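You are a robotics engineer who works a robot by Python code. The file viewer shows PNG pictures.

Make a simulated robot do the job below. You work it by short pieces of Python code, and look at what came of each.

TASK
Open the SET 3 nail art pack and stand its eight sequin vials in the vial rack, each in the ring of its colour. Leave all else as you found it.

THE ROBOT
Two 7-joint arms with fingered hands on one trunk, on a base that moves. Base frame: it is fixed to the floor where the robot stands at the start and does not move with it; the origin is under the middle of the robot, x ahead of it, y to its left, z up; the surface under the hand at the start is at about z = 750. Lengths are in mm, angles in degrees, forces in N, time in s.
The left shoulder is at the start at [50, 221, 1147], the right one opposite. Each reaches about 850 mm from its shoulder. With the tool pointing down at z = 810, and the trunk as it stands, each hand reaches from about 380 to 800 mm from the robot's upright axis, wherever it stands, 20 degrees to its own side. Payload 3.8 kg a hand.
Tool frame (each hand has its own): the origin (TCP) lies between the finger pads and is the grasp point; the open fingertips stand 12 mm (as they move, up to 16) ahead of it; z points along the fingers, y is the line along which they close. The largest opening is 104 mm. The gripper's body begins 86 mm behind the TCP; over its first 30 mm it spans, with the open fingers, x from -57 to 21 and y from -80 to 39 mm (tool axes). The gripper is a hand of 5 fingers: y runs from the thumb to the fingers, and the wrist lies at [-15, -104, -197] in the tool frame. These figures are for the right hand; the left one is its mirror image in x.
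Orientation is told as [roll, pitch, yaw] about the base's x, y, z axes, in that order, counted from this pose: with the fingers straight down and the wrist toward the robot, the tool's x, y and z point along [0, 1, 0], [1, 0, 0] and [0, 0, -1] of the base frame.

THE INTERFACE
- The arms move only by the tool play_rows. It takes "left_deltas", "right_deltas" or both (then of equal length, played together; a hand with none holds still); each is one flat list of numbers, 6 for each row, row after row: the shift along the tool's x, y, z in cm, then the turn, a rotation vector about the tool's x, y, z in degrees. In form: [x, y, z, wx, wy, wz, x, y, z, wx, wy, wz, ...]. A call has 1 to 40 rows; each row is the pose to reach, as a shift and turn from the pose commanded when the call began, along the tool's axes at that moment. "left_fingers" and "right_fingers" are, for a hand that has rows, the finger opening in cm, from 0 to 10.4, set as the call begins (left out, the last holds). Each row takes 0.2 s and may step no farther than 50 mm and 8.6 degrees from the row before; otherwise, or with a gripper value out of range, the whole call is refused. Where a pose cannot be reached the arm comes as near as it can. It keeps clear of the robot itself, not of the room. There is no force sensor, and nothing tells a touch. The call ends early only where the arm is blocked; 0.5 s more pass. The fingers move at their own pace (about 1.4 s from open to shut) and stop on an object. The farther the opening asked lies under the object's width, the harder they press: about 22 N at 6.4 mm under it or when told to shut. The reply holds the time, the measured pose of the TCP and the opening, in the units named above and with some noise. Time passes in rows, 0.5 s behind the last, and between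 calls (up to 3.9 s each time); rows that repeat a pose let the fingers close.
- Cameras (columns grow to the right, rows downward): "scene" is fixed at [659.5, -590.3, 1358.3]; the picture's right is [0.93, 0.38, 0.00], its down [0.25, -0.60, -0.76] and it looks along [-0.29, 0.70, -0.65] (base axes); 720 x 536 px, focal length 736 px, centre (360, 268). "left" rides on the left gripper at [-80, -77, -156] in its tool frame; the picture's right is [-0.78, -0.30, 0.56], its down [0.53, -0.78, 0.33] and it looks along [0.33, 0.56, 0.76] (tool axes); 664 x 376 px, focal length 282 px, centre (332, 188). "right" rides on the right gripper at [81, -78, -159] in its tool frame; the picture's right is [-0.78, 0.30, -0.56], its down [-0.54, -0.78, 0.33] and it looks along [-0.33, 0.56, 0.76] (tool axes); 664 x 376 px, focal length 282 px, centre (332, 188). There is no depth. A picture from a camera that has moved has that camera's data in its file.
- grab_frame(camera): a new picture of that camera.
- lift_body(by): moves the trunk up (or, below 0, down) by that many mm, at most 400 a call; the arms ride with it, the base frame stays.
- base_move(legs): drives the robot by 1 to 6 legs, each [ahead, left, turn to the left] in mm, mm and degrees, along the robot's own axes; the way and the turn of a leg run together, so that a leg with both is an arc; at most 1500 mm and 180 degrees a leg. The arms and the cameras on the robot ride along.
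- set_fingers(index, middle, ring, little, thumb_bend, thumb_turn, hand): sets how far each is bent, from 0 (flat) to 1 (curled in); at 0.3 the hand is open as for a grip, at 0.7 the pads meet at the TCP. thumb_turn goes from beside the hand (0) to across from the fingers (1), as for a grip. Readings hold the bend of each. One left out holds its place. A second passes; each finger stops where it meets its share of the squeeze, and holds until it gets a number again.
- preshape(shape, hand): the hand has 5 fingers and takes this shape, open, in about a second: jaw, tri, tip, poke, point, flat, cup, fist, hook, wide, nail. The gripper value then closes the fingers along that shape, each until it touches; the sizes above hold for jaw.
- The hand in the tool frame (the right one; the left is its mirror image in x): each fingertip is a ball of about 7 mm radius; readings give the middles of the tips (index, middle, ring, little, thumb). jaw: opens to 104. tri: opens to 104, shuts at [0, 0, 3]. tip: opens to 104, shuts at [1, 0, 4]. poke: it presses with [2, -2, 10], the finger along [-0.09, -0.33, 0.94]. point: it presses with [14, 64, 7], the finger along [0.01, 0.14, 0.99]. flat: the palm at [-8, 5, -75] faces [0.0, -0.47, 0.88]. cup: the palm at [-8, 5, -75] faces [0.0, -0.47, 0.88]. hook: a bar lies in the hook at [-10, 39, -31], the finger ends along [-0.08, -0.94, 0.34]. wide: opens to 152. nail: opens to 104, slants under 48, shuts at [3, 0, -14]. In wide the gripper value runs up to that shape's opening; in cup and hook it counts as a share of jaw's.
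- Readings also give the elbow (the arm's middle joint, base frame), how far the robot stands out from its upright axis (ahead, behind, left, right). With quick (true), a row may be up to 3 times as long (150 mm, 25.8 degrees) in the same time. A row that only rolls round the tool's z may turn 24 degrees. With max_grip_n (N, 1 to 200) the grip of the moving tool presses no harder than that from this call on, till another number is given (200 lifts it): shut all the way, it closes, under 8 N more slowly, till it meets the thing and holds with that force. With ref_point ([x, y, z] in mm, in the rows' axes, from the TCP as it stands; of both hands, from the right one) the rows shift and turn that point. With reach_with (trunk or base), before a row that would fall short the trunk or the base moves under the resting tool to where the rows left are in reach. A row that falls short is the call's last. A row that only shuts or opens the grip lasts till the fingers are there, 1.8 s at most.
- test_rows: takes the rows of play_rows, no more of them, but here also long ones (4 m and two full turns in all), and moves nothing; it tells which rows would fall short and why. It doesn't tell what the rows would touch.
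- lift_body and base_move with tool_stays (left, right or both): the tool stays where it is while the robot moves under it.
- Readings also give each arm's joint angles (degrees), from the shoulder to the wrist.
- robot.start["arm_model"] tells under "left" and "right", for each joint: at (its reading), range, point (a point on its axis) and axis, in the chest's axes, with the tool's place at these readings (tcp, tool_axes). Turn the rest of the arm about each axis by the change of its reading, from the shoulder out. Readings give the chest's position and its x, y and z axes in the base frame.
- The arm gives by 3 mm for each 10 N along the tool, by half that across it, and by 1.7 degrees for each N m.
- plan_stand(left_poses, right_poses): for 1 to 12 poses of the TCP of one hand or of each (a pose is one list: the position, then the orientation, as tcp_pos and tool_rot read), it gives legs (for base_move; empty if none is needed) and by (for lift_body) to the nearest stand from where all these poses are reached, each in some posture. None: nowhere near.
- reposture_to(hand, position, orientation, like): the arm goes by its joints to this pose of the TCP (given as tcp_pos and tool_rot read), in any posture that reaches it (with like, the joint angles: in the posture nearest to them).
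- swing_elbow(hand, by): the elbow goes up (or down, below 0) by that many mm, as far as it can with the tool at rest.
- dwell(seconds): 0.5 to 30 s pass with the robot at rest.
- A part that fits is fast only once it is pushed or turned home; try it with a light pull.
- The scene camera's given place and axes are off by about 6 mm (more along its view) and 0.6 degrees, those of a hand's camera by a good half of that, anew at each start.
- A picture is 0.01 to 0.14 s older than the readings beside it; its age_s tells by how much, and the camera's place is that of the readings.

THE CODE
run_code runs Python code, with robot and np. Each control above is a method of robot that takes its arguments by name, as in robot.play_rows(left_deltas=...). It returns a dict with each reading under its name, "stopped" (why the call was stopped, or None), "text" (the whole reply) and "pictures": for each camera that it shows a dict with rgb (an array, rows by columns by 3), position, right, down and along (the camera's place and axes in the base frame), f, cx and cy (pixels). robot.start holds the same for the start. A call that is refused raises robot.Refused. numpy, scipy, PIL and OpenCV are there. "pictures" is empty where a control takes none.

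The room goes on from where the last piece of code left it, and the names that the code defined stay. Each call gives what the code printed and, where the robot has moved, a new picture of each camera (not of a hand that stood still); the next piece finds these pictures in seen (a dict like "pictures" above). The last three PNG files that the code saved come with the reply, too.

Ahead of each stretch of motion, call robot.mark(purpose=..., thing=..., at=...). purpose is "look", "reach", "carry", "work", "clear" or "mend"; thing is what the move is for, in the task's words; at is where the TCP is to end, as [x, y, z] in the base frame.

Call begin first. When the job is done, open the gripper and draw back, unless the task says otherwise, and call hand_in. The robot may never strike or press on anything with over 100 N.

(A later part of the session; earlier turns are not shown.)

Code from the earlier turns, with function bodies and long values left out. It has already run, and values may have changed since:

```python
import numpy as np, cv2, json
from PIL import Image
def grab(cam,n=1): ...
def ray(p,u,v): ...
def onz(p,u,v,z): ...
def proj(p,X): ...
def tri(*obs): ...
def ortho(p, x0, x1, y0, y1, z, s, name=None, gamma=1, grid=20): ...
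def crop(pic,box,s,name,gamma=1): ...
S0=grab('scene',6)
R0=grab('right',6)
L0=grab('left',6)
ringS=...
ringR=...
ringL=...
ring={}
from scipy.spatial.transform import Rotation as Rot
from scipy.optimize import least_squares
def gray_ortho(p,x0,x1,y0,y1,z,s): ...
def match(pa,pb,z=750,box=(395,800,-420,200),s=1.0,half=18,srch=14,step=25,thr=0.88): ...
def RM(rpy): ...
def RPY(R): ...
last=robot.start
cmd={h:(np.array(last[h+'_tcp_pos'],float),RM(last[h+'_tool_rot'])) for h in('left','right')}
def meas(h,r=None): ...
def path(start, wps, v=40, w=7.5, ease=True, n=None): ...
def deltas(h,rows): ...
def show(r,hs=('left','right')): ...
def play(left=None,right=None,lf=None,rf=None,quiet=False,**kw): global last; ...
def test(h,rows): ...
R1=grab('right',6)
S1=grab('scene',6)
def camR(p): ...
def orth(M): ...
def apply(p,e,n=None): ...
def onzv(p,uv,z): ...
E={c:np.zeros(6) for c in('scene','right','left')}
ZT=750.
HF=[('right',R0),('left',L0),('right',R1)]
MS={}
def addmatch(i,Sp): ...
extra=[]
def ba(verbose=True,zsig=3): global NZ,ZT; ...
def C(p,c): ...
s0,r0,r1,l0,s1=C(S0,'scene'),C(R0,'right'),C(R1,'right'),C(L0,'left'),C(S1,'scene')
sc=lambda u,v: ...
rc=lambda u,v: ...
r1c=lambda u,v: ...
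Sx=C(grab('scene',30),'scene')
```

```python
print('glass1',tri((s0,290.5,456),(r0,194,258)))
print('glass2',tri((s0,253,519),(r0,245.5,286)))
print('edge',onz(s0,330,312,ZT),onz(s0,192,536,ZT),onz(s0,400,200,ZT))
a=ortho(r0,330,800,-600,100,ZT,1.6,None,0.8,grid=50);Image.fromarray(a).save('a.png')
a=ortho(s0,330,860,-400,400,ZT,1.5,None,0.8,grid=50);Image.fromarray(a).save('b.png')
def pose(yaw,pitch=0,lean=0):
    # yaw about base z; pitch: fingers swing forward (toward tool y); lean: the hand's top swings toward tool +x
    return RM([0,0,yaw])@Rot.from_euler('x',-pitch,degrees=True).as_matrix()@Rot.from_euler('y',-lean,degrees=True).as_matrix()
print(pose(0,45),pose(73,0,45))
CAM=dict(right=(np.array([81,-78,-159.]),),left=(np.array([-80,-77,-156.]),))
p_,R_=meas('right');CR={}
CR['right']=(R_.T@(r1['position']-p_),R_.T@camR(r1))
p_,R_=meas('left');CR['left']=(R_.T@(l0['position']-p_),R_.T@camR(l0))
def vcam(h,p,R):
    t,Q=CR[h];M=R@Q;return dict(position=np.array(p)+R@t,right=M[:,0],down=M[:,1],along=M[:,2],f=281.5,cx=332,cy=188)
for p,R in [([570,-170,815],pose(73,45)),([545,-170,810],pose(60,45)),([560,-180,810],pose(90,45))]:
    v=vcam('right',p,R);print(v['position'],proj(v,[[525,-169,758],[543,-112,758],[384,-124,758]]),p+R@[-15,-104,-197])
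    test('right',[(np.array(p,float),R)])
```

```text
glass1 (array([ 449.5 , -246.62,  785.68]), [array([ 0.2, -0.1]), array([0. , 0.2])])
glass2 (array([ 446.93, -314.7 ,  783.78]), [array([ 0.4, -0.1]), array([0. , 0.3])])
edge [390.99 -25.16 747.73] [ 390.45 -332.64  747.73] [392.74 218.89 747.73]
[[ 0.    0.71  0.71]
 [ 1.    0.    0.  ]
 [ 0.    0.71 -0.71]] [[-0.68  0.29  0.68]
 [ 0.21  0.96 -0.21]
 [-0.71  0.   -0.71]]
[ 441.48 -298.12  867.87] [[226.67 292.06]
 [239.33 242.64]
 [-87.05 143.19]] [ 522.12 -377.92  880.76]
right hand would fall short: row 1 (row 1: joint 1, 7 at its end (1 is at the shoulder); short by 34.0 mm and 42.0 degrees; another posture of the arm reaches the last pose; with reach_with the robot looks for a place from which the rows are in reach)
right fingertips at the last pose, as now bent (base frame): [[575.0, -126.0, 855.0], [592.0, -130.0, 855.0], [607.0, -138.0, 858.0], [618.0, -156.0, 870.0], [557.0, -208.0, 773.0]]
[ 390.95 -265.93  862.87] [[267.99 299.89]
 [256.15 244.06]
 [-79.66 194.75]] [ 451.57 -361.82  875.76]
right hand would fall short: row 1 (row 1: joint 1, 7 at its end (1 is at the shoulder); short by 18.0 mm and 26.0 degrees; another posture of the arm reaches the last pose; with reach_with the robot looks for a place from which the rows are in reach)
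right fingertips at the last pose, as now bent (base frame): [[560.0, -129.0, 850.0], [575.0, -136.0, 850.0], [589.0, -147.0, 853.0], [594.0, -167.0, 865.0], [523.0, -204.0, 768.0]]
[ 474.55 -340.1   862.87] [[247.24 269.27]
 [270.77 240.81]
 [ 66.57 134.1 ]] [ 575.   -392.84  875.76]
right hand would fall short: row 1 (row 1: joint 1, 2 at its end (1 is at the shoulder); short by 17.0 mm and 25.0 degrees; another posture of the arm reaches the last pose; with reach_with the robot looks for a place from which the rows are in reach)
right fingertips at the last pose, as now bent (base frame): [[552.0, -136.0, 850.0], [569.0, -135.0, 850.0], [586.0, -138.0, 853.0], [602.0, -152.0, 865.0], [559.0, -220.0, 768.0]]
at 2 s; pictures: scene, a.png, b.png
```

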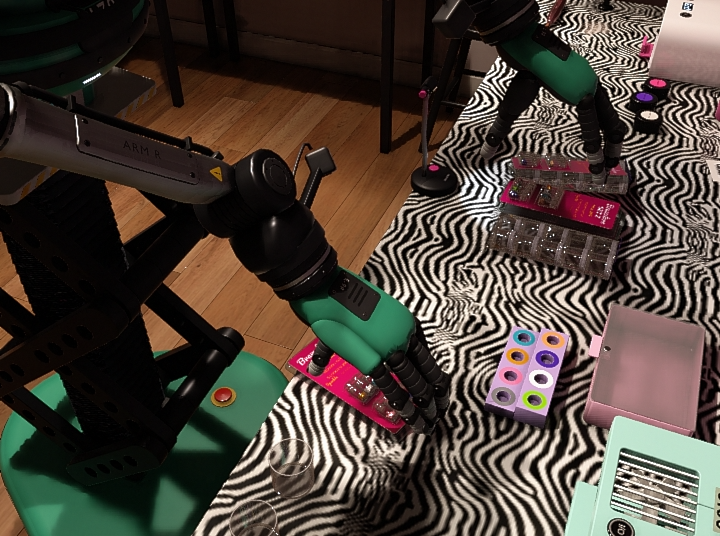

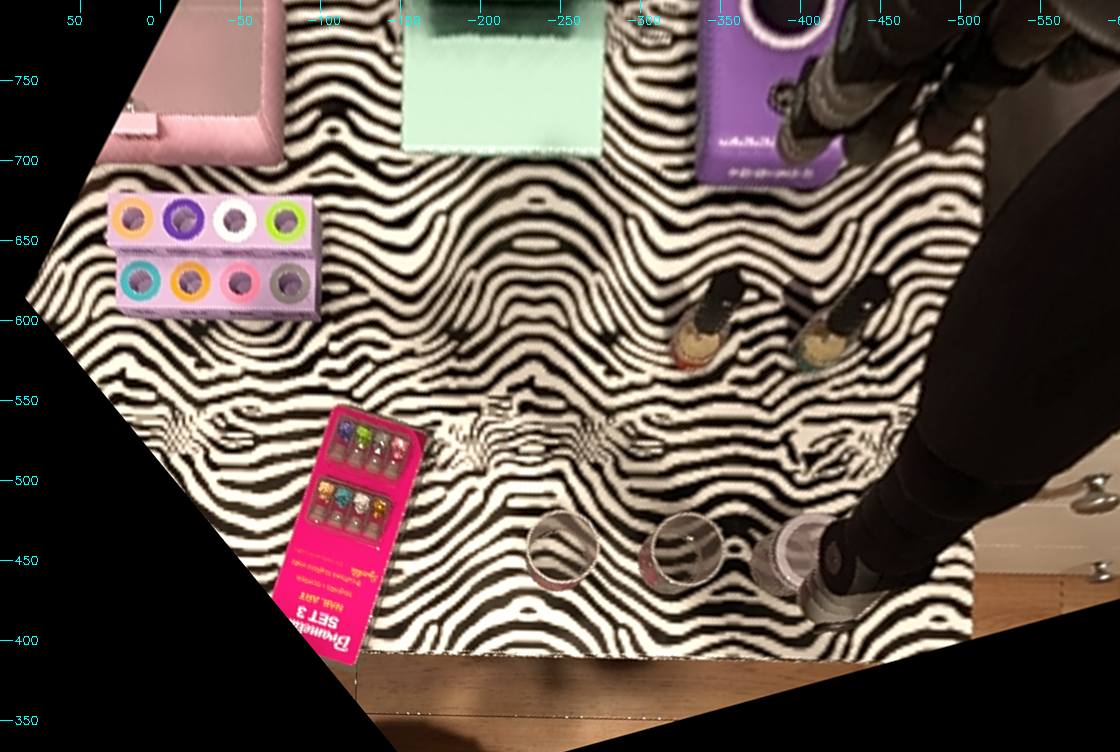

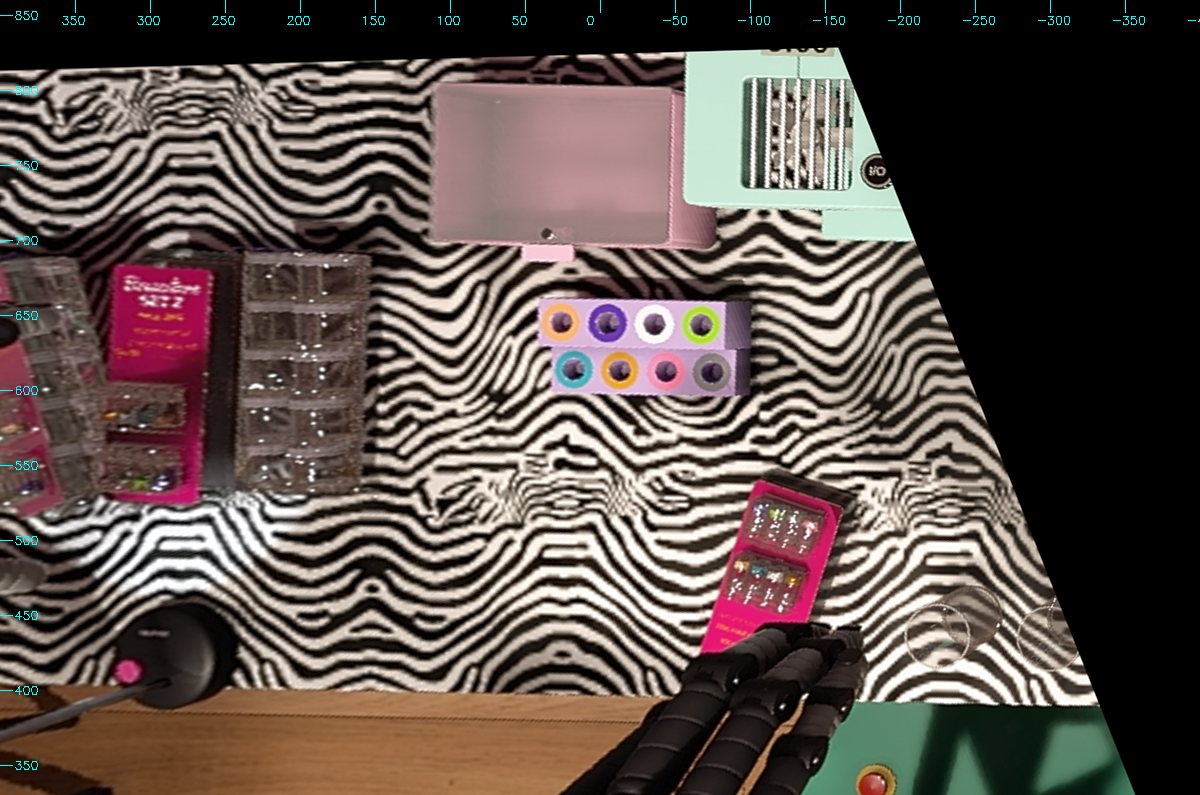

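```python
AM=robot.start['arm_model']
def chest(r=None):
    r=r or last
    return np.array(r['chest position'],float),orth(np.array(r['chest axes'],float).T)
def rodr(a,t):
    K=np.array([[0,-a[2],a[1]],[a[2],0,-a[0]],[-a[1],a[0],0]]);return np.eye(3)+np.sin(t)*K+(1-np.cos(t))*K@K
AX={h:[np.array(a)/np.linalg.norm(a) for a in AM[h]['axis']] for h in AM}
PT={h:np.array(AM[h]['point']) for h in AM}
TA={h:orth(np.array(AM[h]['tool_axes']).T) for h in AM}
def fk(h,q,ch=None,full=False):
    m=AM[h];R=np.eye(3);t=np.zeros(3);pts=[];axs=[]
    for i in range(7):
        pts.append(R@PT[h][i]+t);axs.append(R@AX[h][i])
        Q=rodr(AX[h][i],np.radians(q[i]-m['at'][i]));c=PT[h][i]
        t=R@(c-Q@c)+t;R=R@Q
    cp,cR=ch or chest()
    p=cp+cR@(R@np.array(m['tcp'])+t);Rt=cR@R@TA[h]
    if full: return p,Rt,cp+np.array(pts)@cR.T,np.array(axs)@cR.T
    return p,Rt
for h in AM:
    p,R,pts,_=fk(h,last[h+'_joint angles'],full=True);print(p,RPY(R),last[h+'_tcp_pos'],pts[3],last[h+'_elbow'])
RNG={h:np.array(AM[h]['range']) for h in AM}
def ik(h,p,R,q0,ch=None,center=0.0,it=80):
    q=np.array(q0,float);lo,hi=RNG[h].T
    for k in range(it):
        pp,RR,pts,axs=fk(h,q,ch,True)
        e=np.r_[(np.array(p)-pp)/300,Rot.from_matrix(R@RR.T).as_rotvec()]
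        J=np.vstack([np.cross(axs,pp-pts).T/300,axs.T])
        if np.linalg.norm(e)<1e-4 and (center==0 or k>50): break
        g=-center*(((q-(lo+hi)/2)/((hi-lo)/2))**5)
        act=np.ones(7,bool)
        for _ in range(3):
            Ja=J*act;Ji=Ja.T@np.linalg.inv(Ja@Ja.T+1e-3*np.eye(6))
            dq=np.degrees(Ji@e+(np.eye(7)-Ji@Ja)@(g*act*(k<it-15)))
            bad=((q<=lo+1e-6)&(dq<0))|((q>=hi-1e-6)&(dq>0))
            if not bad.any(): break
            act&=~bad
        dq*=min(1,15/max(abs(dq).max(),1e-9));q=np.clip(q+dq,lo,hi)
    pp,RR,pts,axs=fk(h,q,ch,True)
    return q,np.linalg.norm(p-pp)+5*np.degrees(Rot.from_matrix(R@RR.T).magnitude()),pts
def sols(h,p,R,ch=None,n=14,seed=0):
    rg=np.random.default_rng(seed);lo,hi=RNG[h].T;o=[]
    for i in range(n):
        q,e,pts=ik(h,p,R,lo+(hi-lo)*rg.uniform(.1,.9,7),ch,center=0.15)
        if e<1 and not any(abs(q-a[0]).max()<20 for a in o): o.append((q,np.minimum(q-lo,hi-q).min(),pts))
    return sorted(o,key=lambda a:-a[1])
for nm,p,R in [('side',[570,-170,815],pose(73,45)),('down0',[500,-130,770],pose(0)),('down73',[500,-130,770],pose(73)),('pick',[500,-130,770],pose(73,0,45)),('place',[630,-40,790],pose(73,0,-45)),('pickp',[500,-130,770],pose(73,0,80)),('placep',[630,-40,790],pose(73,0,-10))]:
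    print(nm)
    for q,mg,pts in sols('right',np.array(p,float),R): print('  ',q.round(0),round(mg),'elbow',pts[3].round(0),'wrist',pts[5].round(0))
```

```text
[591.04  75.71 946.69] [ 0.02 -0.04 -0.03] [591.6, 76.2, 946.8] [ 296.42  337.92 1038.02] [299.7, 336.8, 1037.3]
[ 503.33 -179.81  835.86] [0.01 0.07 0.16] [503.1, -181.0, 836.5] [ 255.73 -410.58 1236.83] [255.4, -408.9, 1236.5]
side
   [ 70.  49. -92.  61.   3.  59.  61.] 55 elbow [ 239. -421. 1043.] wrist [ 522. -378.  881.]
   [ 37.  30. -19.  61. -62.  73.  87.] 42 elbow [ 198. -361.  935.] wrist [ 522. -378.  881.]
   [ 35.  22.  -4.  61. 104. -80. -90.] 35 elbow [ 199. -329.  917.] wrist [ 522. -378.  881.]
   [  87.   45. -125.   61. -150.  -62. -132.] 14 elbow [ 268. -409. 1088.] wrist [ 522. -378.  881.]
   [  81.  -14.  112.   61.  -24. -114. -129.] 1 elbow [ 324. -178. 1051.] wrist [ 522. -378.  881.]
down0
   [  81.   49. -102.  112.   31.  -63.   84.] 32 elbow [ 254. -421. 1078.] wrist [ 396. -145.  967.]
   [  71.   49.  -90.  112. -152.   66. -102.] 12 elbow [ 240. -423. 1049.] wrist [ 396. -145.  967.]
   [-66. 147.  39. 112.  36. -48. 110.] 0 elbow [ 302. -365. 1195.] wrist [ 395. -145.  968.]
down73
   [ 42.  41. -44.  93.  76. -65. -44.] 50 elbow [ 199. -399.  966.] wrist [ 484. -234.  967.]
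   [  38.   37.  -36.   93. -108.   70.  135.] 37 elbow [ 191. -383.  947.] wrist [ 484. -234.  967.]
   [  91.   50. -110.   93.  -68.   35.  133.] 37 elbow [ 257. -426. 1110.] wrist [ 484. -234.  967.]
   [ 28.  20. -16.  93.  55. -85. -53.] 30 elbow [ 172. -314.  897.] wrist [ 484. -234.  967.]
   [-64. 145.  33.  93. -13.  20.  98.] 2 elbow [ 295. -374. 1198.] wrist [ 484. -234.  967.]
   [-66. 143.  36.  93. 159. -21. -76.] 0 elbow [ 292. -382. 1191.] wrist [ 484. -234.  967.]
pick
   [ 27.  52. -51. 117.  14. -37. -19.] 27 elbow [ 131. -437.  964.] wrist [ 346. -192.  920.]
   [ -0.  14. -13. 117.  25. -51. -73.] 27 elbow [  37. -288.  861.] wrist [ 346. -192.  920.]
   [  -1.   11.  -11.  117. -155.   52.  103.] 9 elbow [  33. -273.  858.] wrist [ 346. -192.  920.]
   [ 104.   46. -140.  117.  164.   38. -123.] 0 elbow [ 268. -418. 1146.] wrist [ 346. -192.  920.]
   [-66. 146.  27. 117. -21. -42.  76.] 0 elbow [ 297. -375. 1189.] wrist [ 346. -192.  920.]
place
pickp
   [ 48.  52. -95. 110. -61. -52.  35.] 34 elbow [ 178. -434.  990.] wrist [ 286. -174.  819.]
   [ -7.  26. -26. 110. -63. -11.  -4.] 34 elbow [   7. -337.  881.] wrist [ 286. -174.  819.]
   [ -12.   12.  -16.  110.   25.   -5. -103.] 34 elbow [ -23. -276.  868.] wrist [ 286. -174.  819.]
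   [  47.   52.  -94.  110.  119.   52. -145.] 27 elbow [ 176. -434.  988.] wrist [ 286. -174.  819.]
   [ -14.    3.   -9.  110. -117.   12.   30.] 26 elbow [ -35. -230.  866.] wrist [ 286. -174.  819.]
placep
   [ 74.  -8.  13.  16.  23. -78. -72.] 14 elbow [ 327. -186. 1056.] wrist [ 646. -154.  982.]
   [ 77.   0. -48.  16.  83. -72. -67.] 14 elbow [ 330. -200. 1060.] wrist [ 646. -154.  982.]
   [ 83.   2. -92.  16. -53.  67. 111.] 14 elbow [ 333. -203. 1069.] wrist [ 646. -154.  982.]
   [ 78.   1. -56.  16. -89.  71. 113.] 14 elbow [ 330. -200. 1062.] wrist [ 646. -154.  982.]
   [ 84. -14. 102.  16. -62. -75. -82.] 9 elbow [ 331. -177. 1072.] wrist [ 646. -154.  982.]
at 2 s; pictures: none, as the robot has not moved
```

```python
for nm,p,R in [('place0',[630,-40,790],pose(0,0,-45)),('place20',[630,-40,790],pose(20,0,-45)),('place-20',[630,-40,790],pose(-20,0,-45)),('side2',[560,-175,840],pose(73,45)),('side3',[560,-175,840],pose(73,30))]:
    print(nm)
    for q,mg,pts in sols('right',np.array(p,float),R): print('  ',q.round(0),round(mg),'elbow',pts[3].round(0),'wrist',pts[5].round(0))
qa=np.array(last['right_joint angles'])
for qb in ([70,49,-92,61,3,59,61],):
    for t in np.linspace(0,1,11):
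        p,R,pts,_=fk('right',qa+(np.array(qb)-qa)*t,full=True);print(round(t,1),p.round(0),RPY(R).round(0),pts[3].round(0))
```

```text
place0
   [  69.   36.  -85.   75. -103.   17. -129.] 43 elbow [ 272. -371. 1026.] wrist [ 526. -190.  919.]
   [ 36.  12. -21.  75.  50. -49.  23.] 35 elbow [ 207. -273.  904.] wrist [ 526. -190.  919.]
   [  56.   33.  -63.   75. -110.   27. -137.] 35 elbow [ 250. -359.  981.] wrist [ 526. -190.  919.]
   [  92.   32. -122.   75.  101.    1.   53.] 25 elbow [ 309. -354. 1106.] wrist [ 526. -190.  919.]
   [  36.  -23.   24.   75. -161.   67.  172.] 0 elbow [ 204. -119.  919.] wrist [ 526. -190.  919.]
place20
   [ 63.  26. -64.  54. 110. -42.  -8.] 49 elbow [ 282. -323.  998.] wrist [ 583. -217.  919.]
   [ 50.  13. -26.  54.  75. -58.  -7.] 36 elbow [ 260. -274.  949.] wrist [ 583. -217.  919.]
   [  89.   25. -120.   54.   -0.   30.  143.] 27 elbow [ 320. -321. 1087.] wrist [ 583. -217.  919.]
   [  97.   18. -142.   54. -146.  -33.  -54.] 5 elbow [ 333. -295. 1118.] wrist [ 583. -217.  919.]
   [  47.    5.  -11.   54. -119.   65.  170.] 2 elbow [ 256. -243.  938.] wrist [ 583. -217.  919.]
   [ 93. -23. 130.  54. -52. -69. -61.] 0 elbow [ 325. -128. 1103.] wrist [ 583. -217.  919.]
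place-20
   [ 26.   6. -18.  86.  17. -47.  52.] 29 elbow [ 168. -242.  879.] wrist [ 480. -145.  919.]
   [  39.   26.  -45.   86. -159.   40.  -98.] 5 elbow [ 209. -331.  925.] wrist [ 481. -145.  919.]
   [ 108.   18. -147.   86.   -7.  -28. -163.] 0 elbow [ 333. -298. 1170.] wrist [ 481. -145.  919.]
side2
   [ 72.  54. -92.  69.   2.  56.  63.] 55 elbow [ 226. -439. 1058.] wrist [ 512. -383.  906.]
   [ 34.  34. -17.  69. -61.  71.  91.] 44 elbow [ 184. -375.  936.] wrist [ 512. -383.  906.]
   [ 32.  24.  -4.  69. 105. -79. -85.] 36 elbow [ 186. -340.  915.] wrist [ 512. -383.  906.]
   [  92.   49. -126.   69. -151.  -60. -131.] 13 elbow [ 256. -427. 1108.] wrist [ 512. -383.  906.]
   [  91.  -13.  123.   69.  -38. -115. -135.] 0 elbow [ 336. -178. 1093.] wrist [ 512. -383.  906.]
side3
   [ 48.  49. -46.  76. -54.  58.  99.] 57 elbow [ 199. -427. 1000.] wrist [ 519. -360.  959.]
   [ 81.  56. -96.  76. -16.  47.  80.] 51 elbow [ 228. -447. 1087.] wrist [ 519. -360.  959.]
   [ 36.  33. -15.  77.  99. -73. -74.] 42 elbow [ 191. -373.  938.] wrist [ 519. -360.  959.]
   [ 108.   46. -141.   77. -155.  -48. -124.] 6 elbow [ 266. -420. 1161.] wrist [ 519. -360.  959.]
   [ 100.  -18.  126.   77.  -52. -104. -137.] 5 elbow [ 336. -153. 1137.] wrist [ 519. -360.  959.]
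   [-66. 141.  25.  77.  41.  52.  48.] 0 elbow [ 283. -396. 1185.] wrist [ 519. -360.  959.]
0.0 [ 503. -180.  836.] [0. 0. 0.] [ 256. -411. 1237.]
0.1 [ 557. -287.  876.] [ 0. -8. -4.] [ 207. -446. 1252.]
0.2 [ 576. -386.  908.] [  2. -14.  -8.] [ 159. -475. 1248.]
0.3 [ 571. -462.  919.] [  5. -20.  -9.] [ 117. -496. 1226.]
0.4 [ 558. -505.  906.] [  9. -23.  -9.] [  88. -509. 1190.]
0.5 [ 550. -509.  875.] [ 14. -27.  -6.] [  76. -514. 1147.]
0.6 [ 552. -475.  840.] [ 18. -31.   0.] [  83. -510. 1103.]
0.7 [ 563. -411.  813.] [ 20. -35.  10.] [ 108. -498. 1066.]
0.8 [ 573. -328.  802.] [ 19. -41.  25.] [ 146. -478. 1042.]
0.9 [ 577. -244.  804.] [ 12. -45.  46.] [ 191. -453. 1034.]
1.0 [ 571. -175.  817.] [  0. -45.  72.] [ 238. -422. 1045.]
at 2 s; pictures: none, as the robot has not moved
```

```python
tabp=np.array([525,-169,758.])
def follow(h,rows,q0=None,ch=None,center=0.03):
    q=np.array(q0 if q0 is not None else last[h+'_joint angles'],float);worst=0;mg=999;lo,hi=RNG[h].T
    for p,R in rows:
        q,e,pts=ik(h,p,R,q,ch,center=center,it=30);worst=max(worst,e);mg=min(mg,np.minimum(q-lo,hi-q).min())
    return q,worst,mg
for yaw,pit,lean in [(45,30,0),(60,30,0),(45,45,0),(73,30,0),(90,20,0),(90,30,0),(60,20,20),(73,20,30),(90,20,30),(110,10,30),(90,30,20)]:
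    R=pose(yaw,pit,lean);p=np.array([545,-185,805.])
    v=vcam('right',p,R);d=v['position']-tabp
    rows=path(cmd['right'],[(p,R)])
    q,w,mg=follow('right',rows)
    t=robot.test_rows(right_deltas=deltas('right',rows))['text'].split('\n')[0][:130]
    print((yaw,pit,lean),'cam',d.round(0),'el',round(np.degrees(np.arcsin(d[2]/np.linalg.norm(d)))),proj(v,tabp).round(0),q.round(0),round(w),t)
```

```text
(45, 30, 0) cam [-140.  -55.  140.] el 43 [264. 270.] [-66. 126.  29. 104. -83. -25. 172.] 24 right hand would fall short: row 9 (row 9: joint 1, 7 at its end (1 is at the shoulder); short by 6.0 mm and 5.0 degrees; another 
(60, 30, 0) cam [-124.  -95.  140.] el 42 [266. 263.] [-44. 127.   9. 101. -94. -29. 172.] 268 right hand would fall short: row 7, 8, 9, 10 (row 7: joint 1 at its end (1 is at the shoulder); short by 5.0 mm and 6.0 degrees; a
(45, 45, 0) cam [-154.  -69.  100.] el 31 [263. 283.] [-66. 136.  16. 102. -79. -55. 172.] 41 right hand would fall short: row 9, 10 (row 9: joint 1, 7 at its end (1 is at the shoulder); short by 7.0 mm and 7.0 degrees; anot
(73, 30, 0) cam [-103. -126.  140.] el 41 [269. 259.] [-66. 147.  13.  77.  55.  57.  37.] 7 every row is in reach
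(90, 20, 0) cam [ -65. -139.  163.] el 47 [279. 245.] [-66. 147.  22.  71.  26.  59.  52.] 25 right hand would fall short: row 13, 14 (row 13: joint 1, 2 at its end (1 is at the shoulder); short by 3.0 mm and 4.0 degrees; an
(90, 30, 0) cam [ -65. -157.  140.] el 39 [275. 255.] [-66. 147.  17.  72.  38.  65.  43.] 48 right hand would fall short: row 13, 14 (row 13: joint 1, 2 at its end (1 is at the shoulder); short by 7.0 mm and 10.0 degrees; a
(60, 20, 20) cam [-149.  -45.  127.] el 39 [258. 242.] [-65. 126.  33. 105. -75. -15. 145.] 0 every row is in reach
(73, 20, 30) cam [-152.  -69.  103.] el 32 [258. 230.] [-62. 130.  25. 103. -92. -24. 152.] 0 every row is in reach
(90, 20, 30) cam [-129. -117.  103.] el 31 [263. 225.] [ -58.  147.    9.   93. -108.  -46.  172.] 11 right hand would fall short: row 13, 14 (row 13: joint 2, 7 at its end (1 is at the shoulder); short by 3.0 mm and 4.0 degrees; an
(110, 10, 30) cam [ -90. -152.  120.] el 34 [276. 214.] [-66. 138.  29.  81.  18.  45.  22.] 0 every row is in reach
(90, 30, 20) cam [-112. -138.  106.] el 31 [262. 242.] [ -62.  147.    7.   93. -105.  -57.  172.] 157 right hand would fall short: row 8, 9, 10, 11, 12, 13, 14 (row 8: joint 1 at its end (1 is at the shoulder); short by 3.0 mm and 5
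at 2 s; pictures: scene
```

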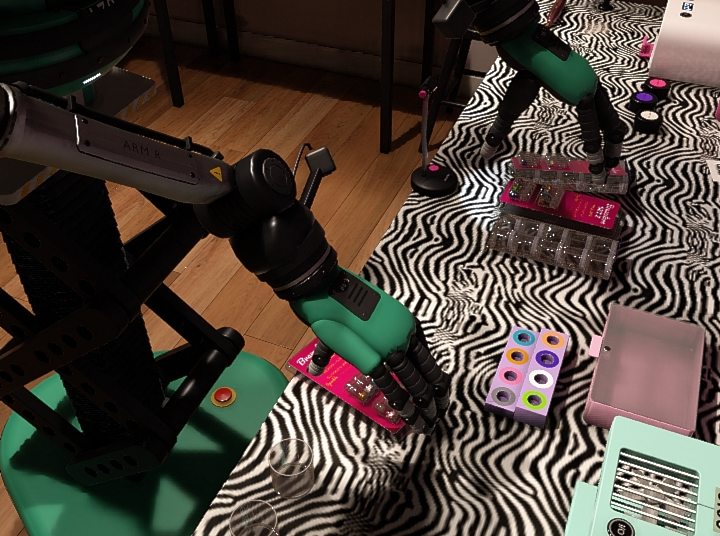

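```python
R=pose(75,22,28);p=np.array([585,-190,800.])
rows=path(cmd['right'],[(p,R)])
v=vcam('right',p,R);print(v['position'],proj(v,[tabp,[384,-124,758],[480,-140,766]]),p+R@[-15,-104,-197])
t=robot.test_rows(right_deltas=deltas('right',rows))['text'];print(t)
if t.startswith('every'):
    robot.mark(purpose='look',thing='SET 3 nail art pack',at=list(p))
    r=play(right=rows,rf=30)
    R2=grab('right',8);S2=grab('scene',8);r2=C(R2,'right')
    c=proj(r2,tabp);print(c)
    crop(R2,(int(c[0])-90,int(c[1])-90,int(c[0])+50,int(c[1])+50),8,'a.png',0.6)
    crop(R2,(0,50,330,376),3.6,'b.png',0.7)
    crop(S2,(275,325,445,455),7,'c.png',0.6)
```

```text
[ 416.64 -253.68  857.68] [[ 222.78  200.74]
 [-189.5  -199.27]
 [ 172.85  105.89]] [ 465.95 -328.12  928.85]
every row is in reach
right fingertips at the last pose, as now bent (base frame): [[594.0, -134.0, 818.0], [609.0, -140.0, 825.0], [620.0, -148.0, 836.0], [622.0, -159.0, 857.0], [571.0, -242.0, 778.0]]
t 4.8 stopped None
right [ 584.  -190.6  801.8] [-27.9 -22.   75. ] gap 30.1 err [-1.  -0.6  1.8] J [-62.1, 144.0, 16.2, 90.4, -98.1, -37.3, 172.7]
[220.48 197.59]
at 5 s; pictures: scene, right, a.png, b.png, c.png
```

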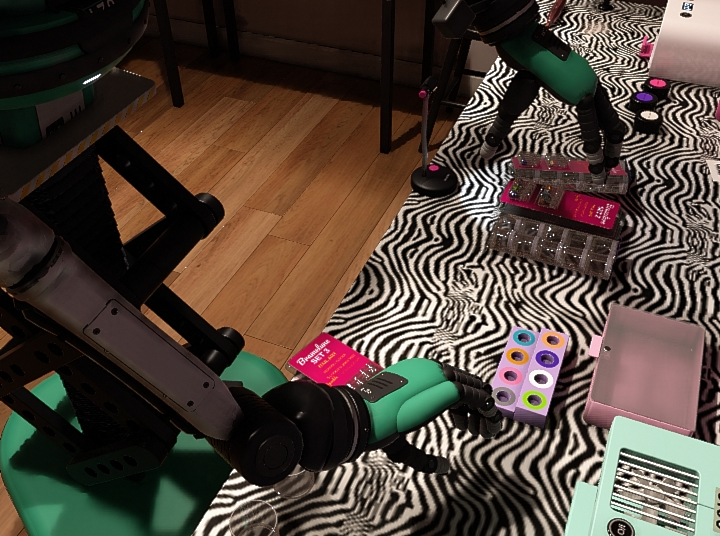

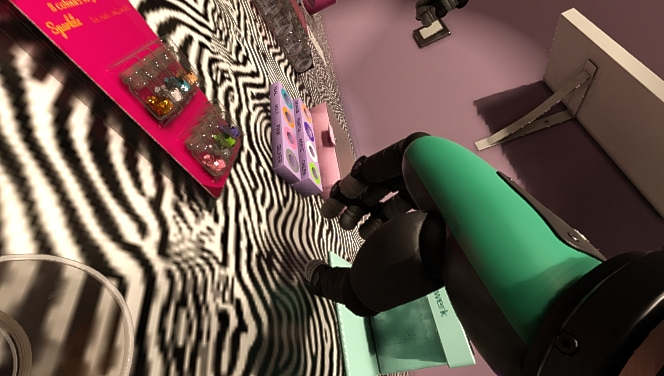

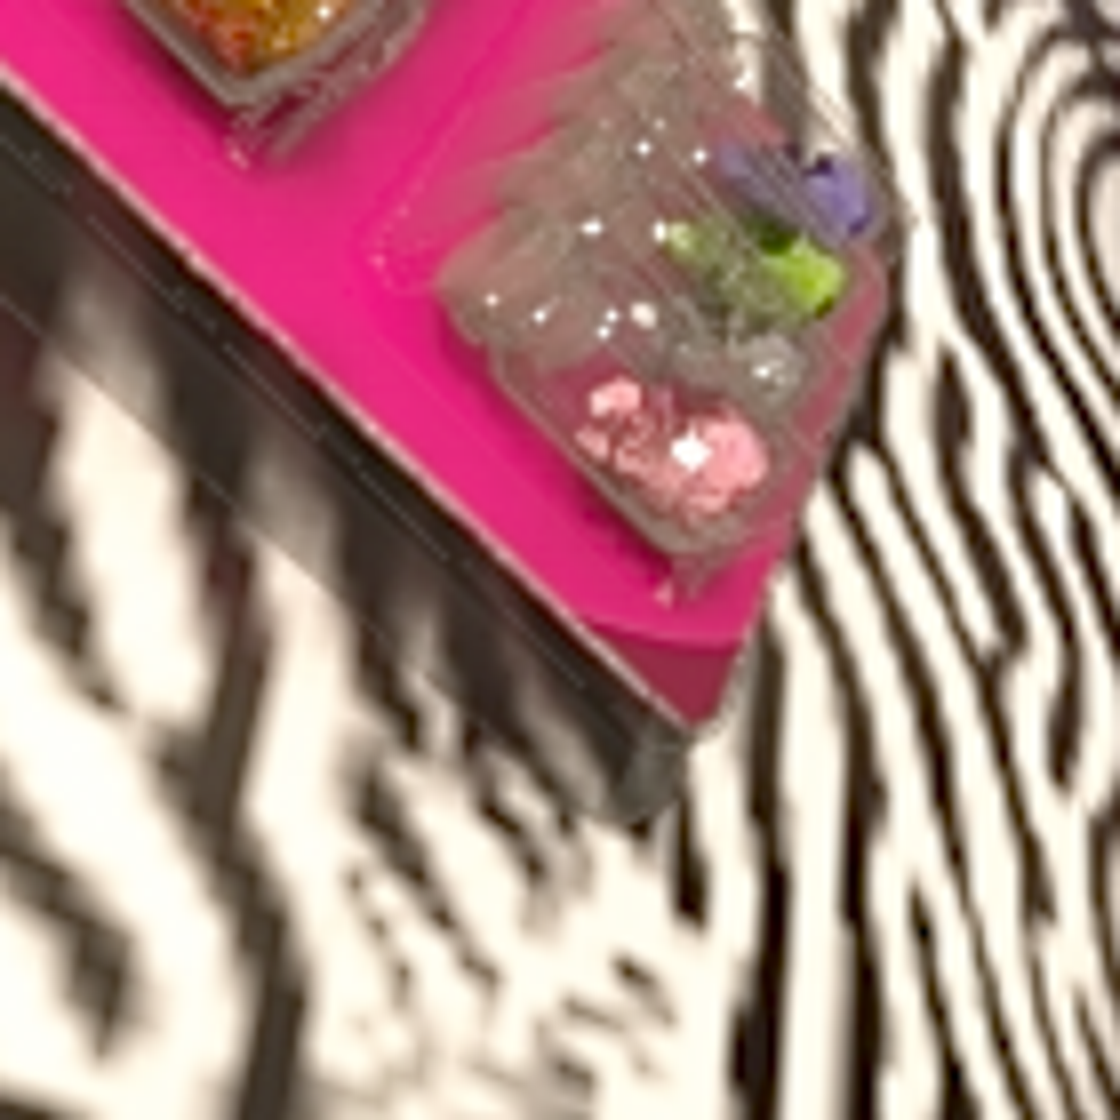

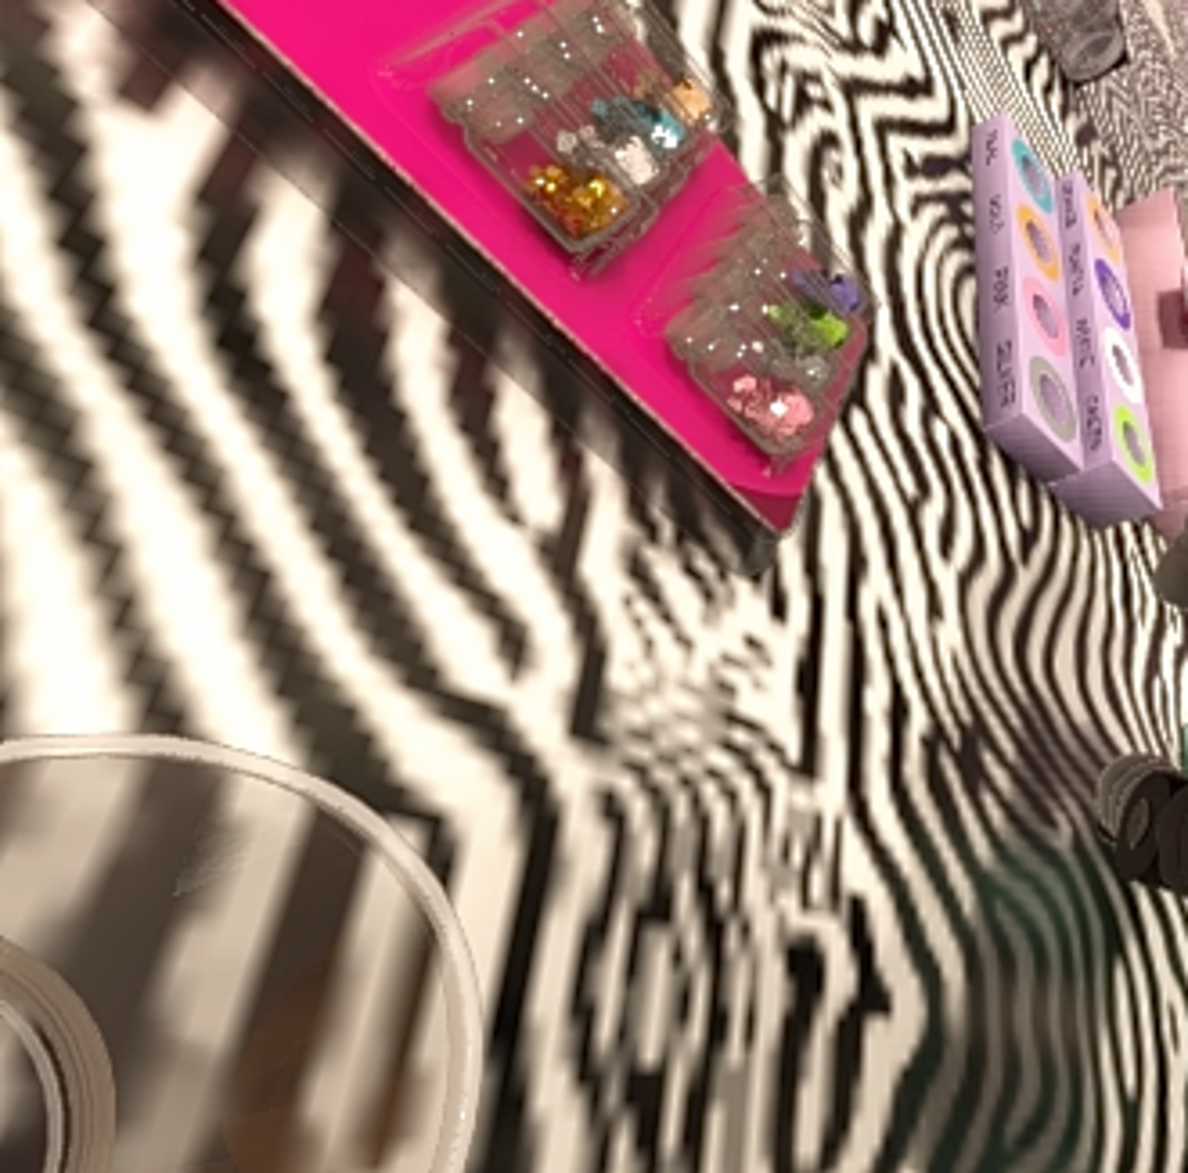

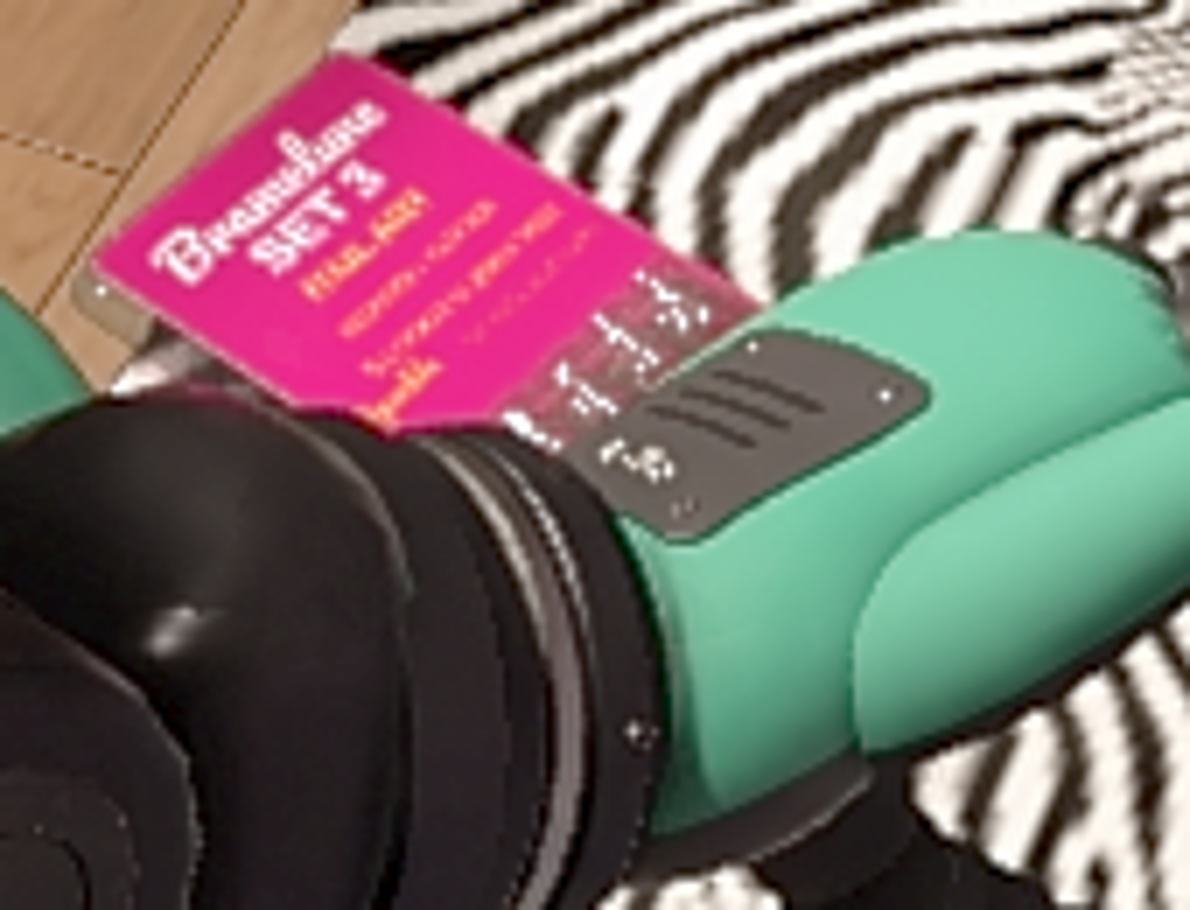

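```python
R2=grab('right',40);r2=C(R2,'right')
def view(p,center,right,up,w,h,s,name=None,gamma=0.6,clahe=False):
    # resample on a plane through center, spanned by right and up
    a=(np.arange(int(w*s))/s-w/2);b=(h/2-np.arange(int(h*s))/s)
    A,B=np.meshgrid(a,b);Pw=np.array(center)+A[...,None]*np.array(right)+B[...,None]*np.array(up)
    uv=proj(p,Pw).astype(np.float32)
    im=cv2.remap(p['rgb'],uv[...,0]-.5,uv[...,1]-.5,cv2.INTER_LANCZOS4)
    im=(255*(im/255.)**gamma).astype(np.uint8)
    if clahe:
        lab=cv2.cvtColor(im,cv2.COLOR_RGB2LAB);lab[...,0]=cv2.createCLAHE(4,(4,4)).apply(lab[...,0]);im=cv2.cvtColor(lab,cv2.COLOR_LAB2RGB)
    if name: Image.fromarray(im).save(name)
    return im
def upview(p,center,w,h,s,name=None,**k):
    d=np.array(center)-p['position'];d/=np.linalg.norm(d);rt=np.cross(d,[0,0,1]);rt/=np.linalg.norm(rt);up=np.cross(rt,d)
    return view(p,center,rt,up,w,h,s,name,**k)
upview(r2,[505,-150,760],80,55,16,'a.png',gamma=0.5,clahe=True)
upview(r2,[468,-128,762],80,55,16,'b.png',gamma=0.5,clahe=True)
upview(r2,[520,-165,756],30,24,40,'c.png',gamma=0.4)
```

```text
at 5 s; pictures: a.png, b.png, c.png
```

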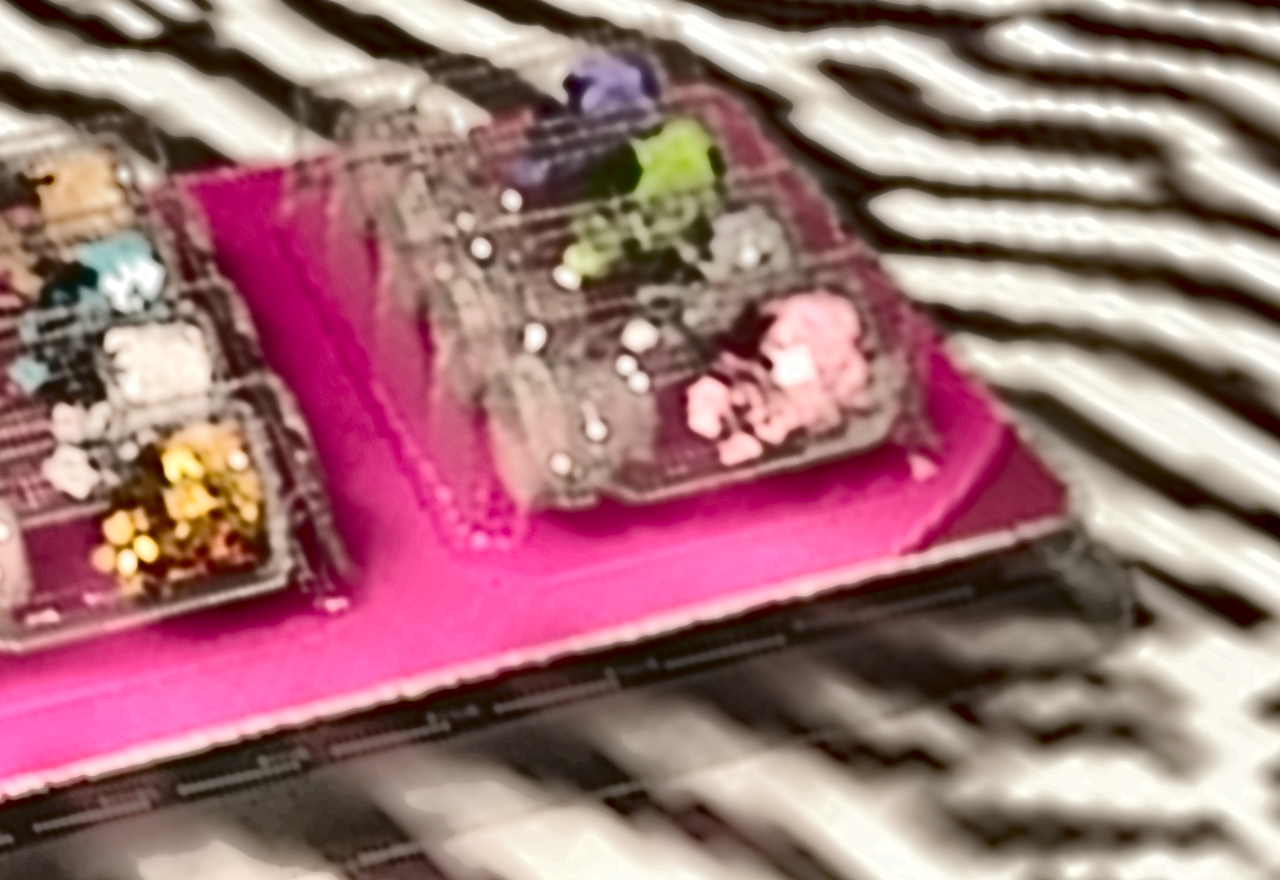

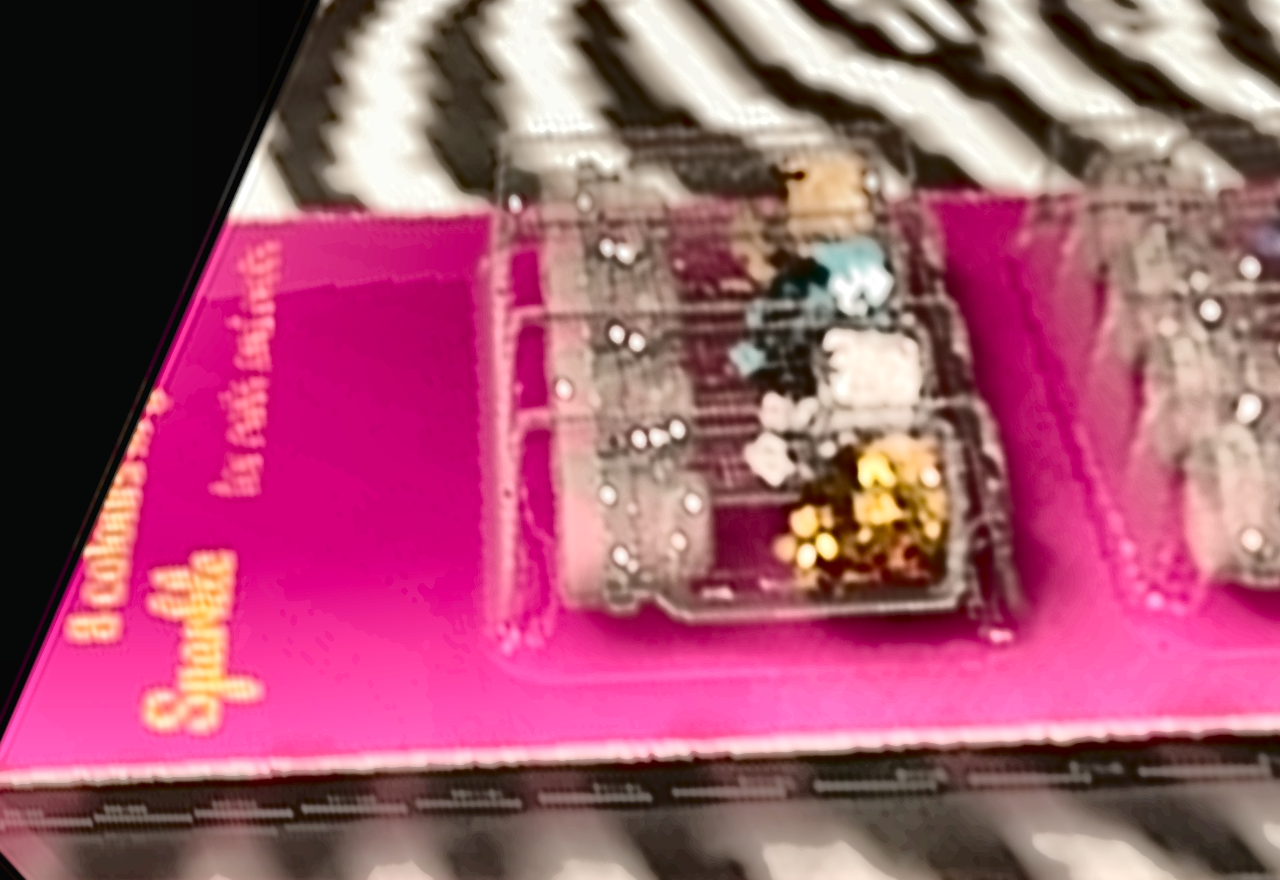

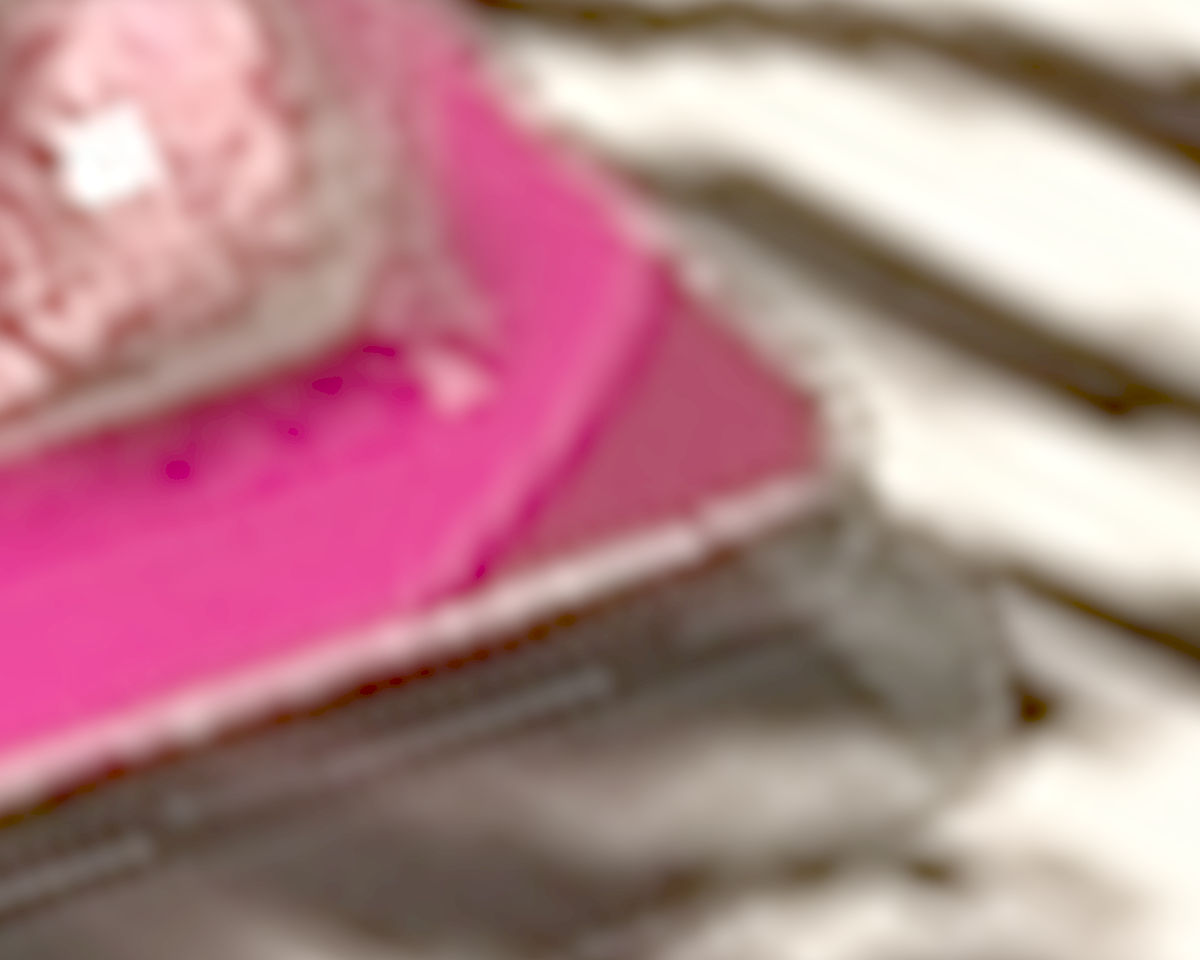

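```python
HF.append(('right',R2));addmatch(3,S0);ba()
for i in range(4): addmatch(i,S0)
ba()
def HC(i): return apply(HF[i][1],E[HF[i][0]],NZ[i])
s0,s1,s2=C(S0,'scene'),C(S1,'scene'),C(S2,'scene');r0,l0,r1,r2=[HC(i) for i in range(4)]
A_,e=tri(sc(675,940),rc(1165,330),r1c(1035,612));B_,_=tri(sc(992,607),rc(905,70),r1c(578,115));D_,_=tri((s1,275+98/8,325+300/8),rc(145,955))
print(A_,B_,D_)
U=A_-D_;U[2]=0;U/=np.linalg.norm(U);V=np.array([-U[1],U[0],0]);print(U,np.degrees(np.arctan2(U[1],U[0])),(B_-A_)@V)
ZC=(A_[2]+B_[2]+D_[2])/3;O=A_.copy();O[2]=ZC   # origin: tab corner
PK=lambda u,v,z=0:O+u*U+v*V+np.array([0,0,z])
ims=[view(c,PK(-75,28),U,V,180,90,7,gamma=0.6) for c in (r0,r1,r2,s0)]
Image.fromarray(np.vstack(ims[:2])).save('a.png');Image.fromarray(np.vstack(ims[2:])).save('b.png')
for c in (r0,r1,r2,s0,l0): d=c['position']-O;print(d@U,d@V,d[2])
```

```text
3 right 146
{'scene': array([-1.67, -0.3 , -2.41, -0.59,  0.28,  0.57]), 'right': array([-4.44,  0.86,  4.93,  0.07,  0.38, -0.33]), 'left': array([-0.15, -5.03, -5.79, -0.17,  0.17,  0.26])} 747.3410983499169
sd [1.3  0.91 1.75 0.04 0.1  0.08 1.28 0.46 0.96 0.11 0.06 0.07 0.89 1.11 1.4  0.13 0.12 0.12 1.4 ]
[0.07, 0.04, 0.05, 0.07]
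[[-0.05 -0.21 -0.3  -0.05  0.03 -0.04]
 [ 0.01 -0.06  0.09  0.    0.02 -0.  ]
 [ 0.01  0.2   0.31  0.01 -0.05  0.05]
 [ 0.04  0.09 -0.08  0.    0.02  0.  ]]
0 right 168
1 left 185
2 right 120
3 right 150
{'scene': array([-1.66, -0.37, -2.41, -0.59,  0.28,  0.57]), 'right': array([-4.44,  0.86,  4.91,  0.07,  0.39, -0.33]), 'left': array([-0.19, -5.06, -5.74, -0.18,  0.18,  0.26])} 747.3395771985668
sd [1.31 0.92 1.75 0.04 0.1  0.08 1.28 0.46 0.97 0.11 0.06 0.07 0.9  1.12 1.4  0.13 0.12 0.13 1.4 ]
[0.07, 0.04, 0.06, 0.04]
[[-0.04 -0.23 -0.31 -0.05  0.03 -0.04]
 [ 0.01 -0.06  0.09  0.    0.02 -0.  ]
 [-0.01  0.22  0.32  0.   -0.05  0.05]
 [ 0.04  0.09 -0.08 -0.    0.03 -0.  ]]
[ 525.59 -170.67  757.93] [ 543.41 -113.65  758.07] [ 384.41 -125.38  758.28]
[ 0.95 -0.31  0.  ] -17.786471438412867 59.74314714531971
-123.73924359303244 -89.10332408484612 377.5784310955057
-115.50184715573324 40.292044728190916 228.7663548771145
-75.51012199957536 -114.6850245169957 101.88733946277921
255.4477281189581 -360.9545245237371 602.0574905912897
-59.822826666264845 150.33173618349542 351.8683890337909
at 5 s; pictures: a.png, b.png
```

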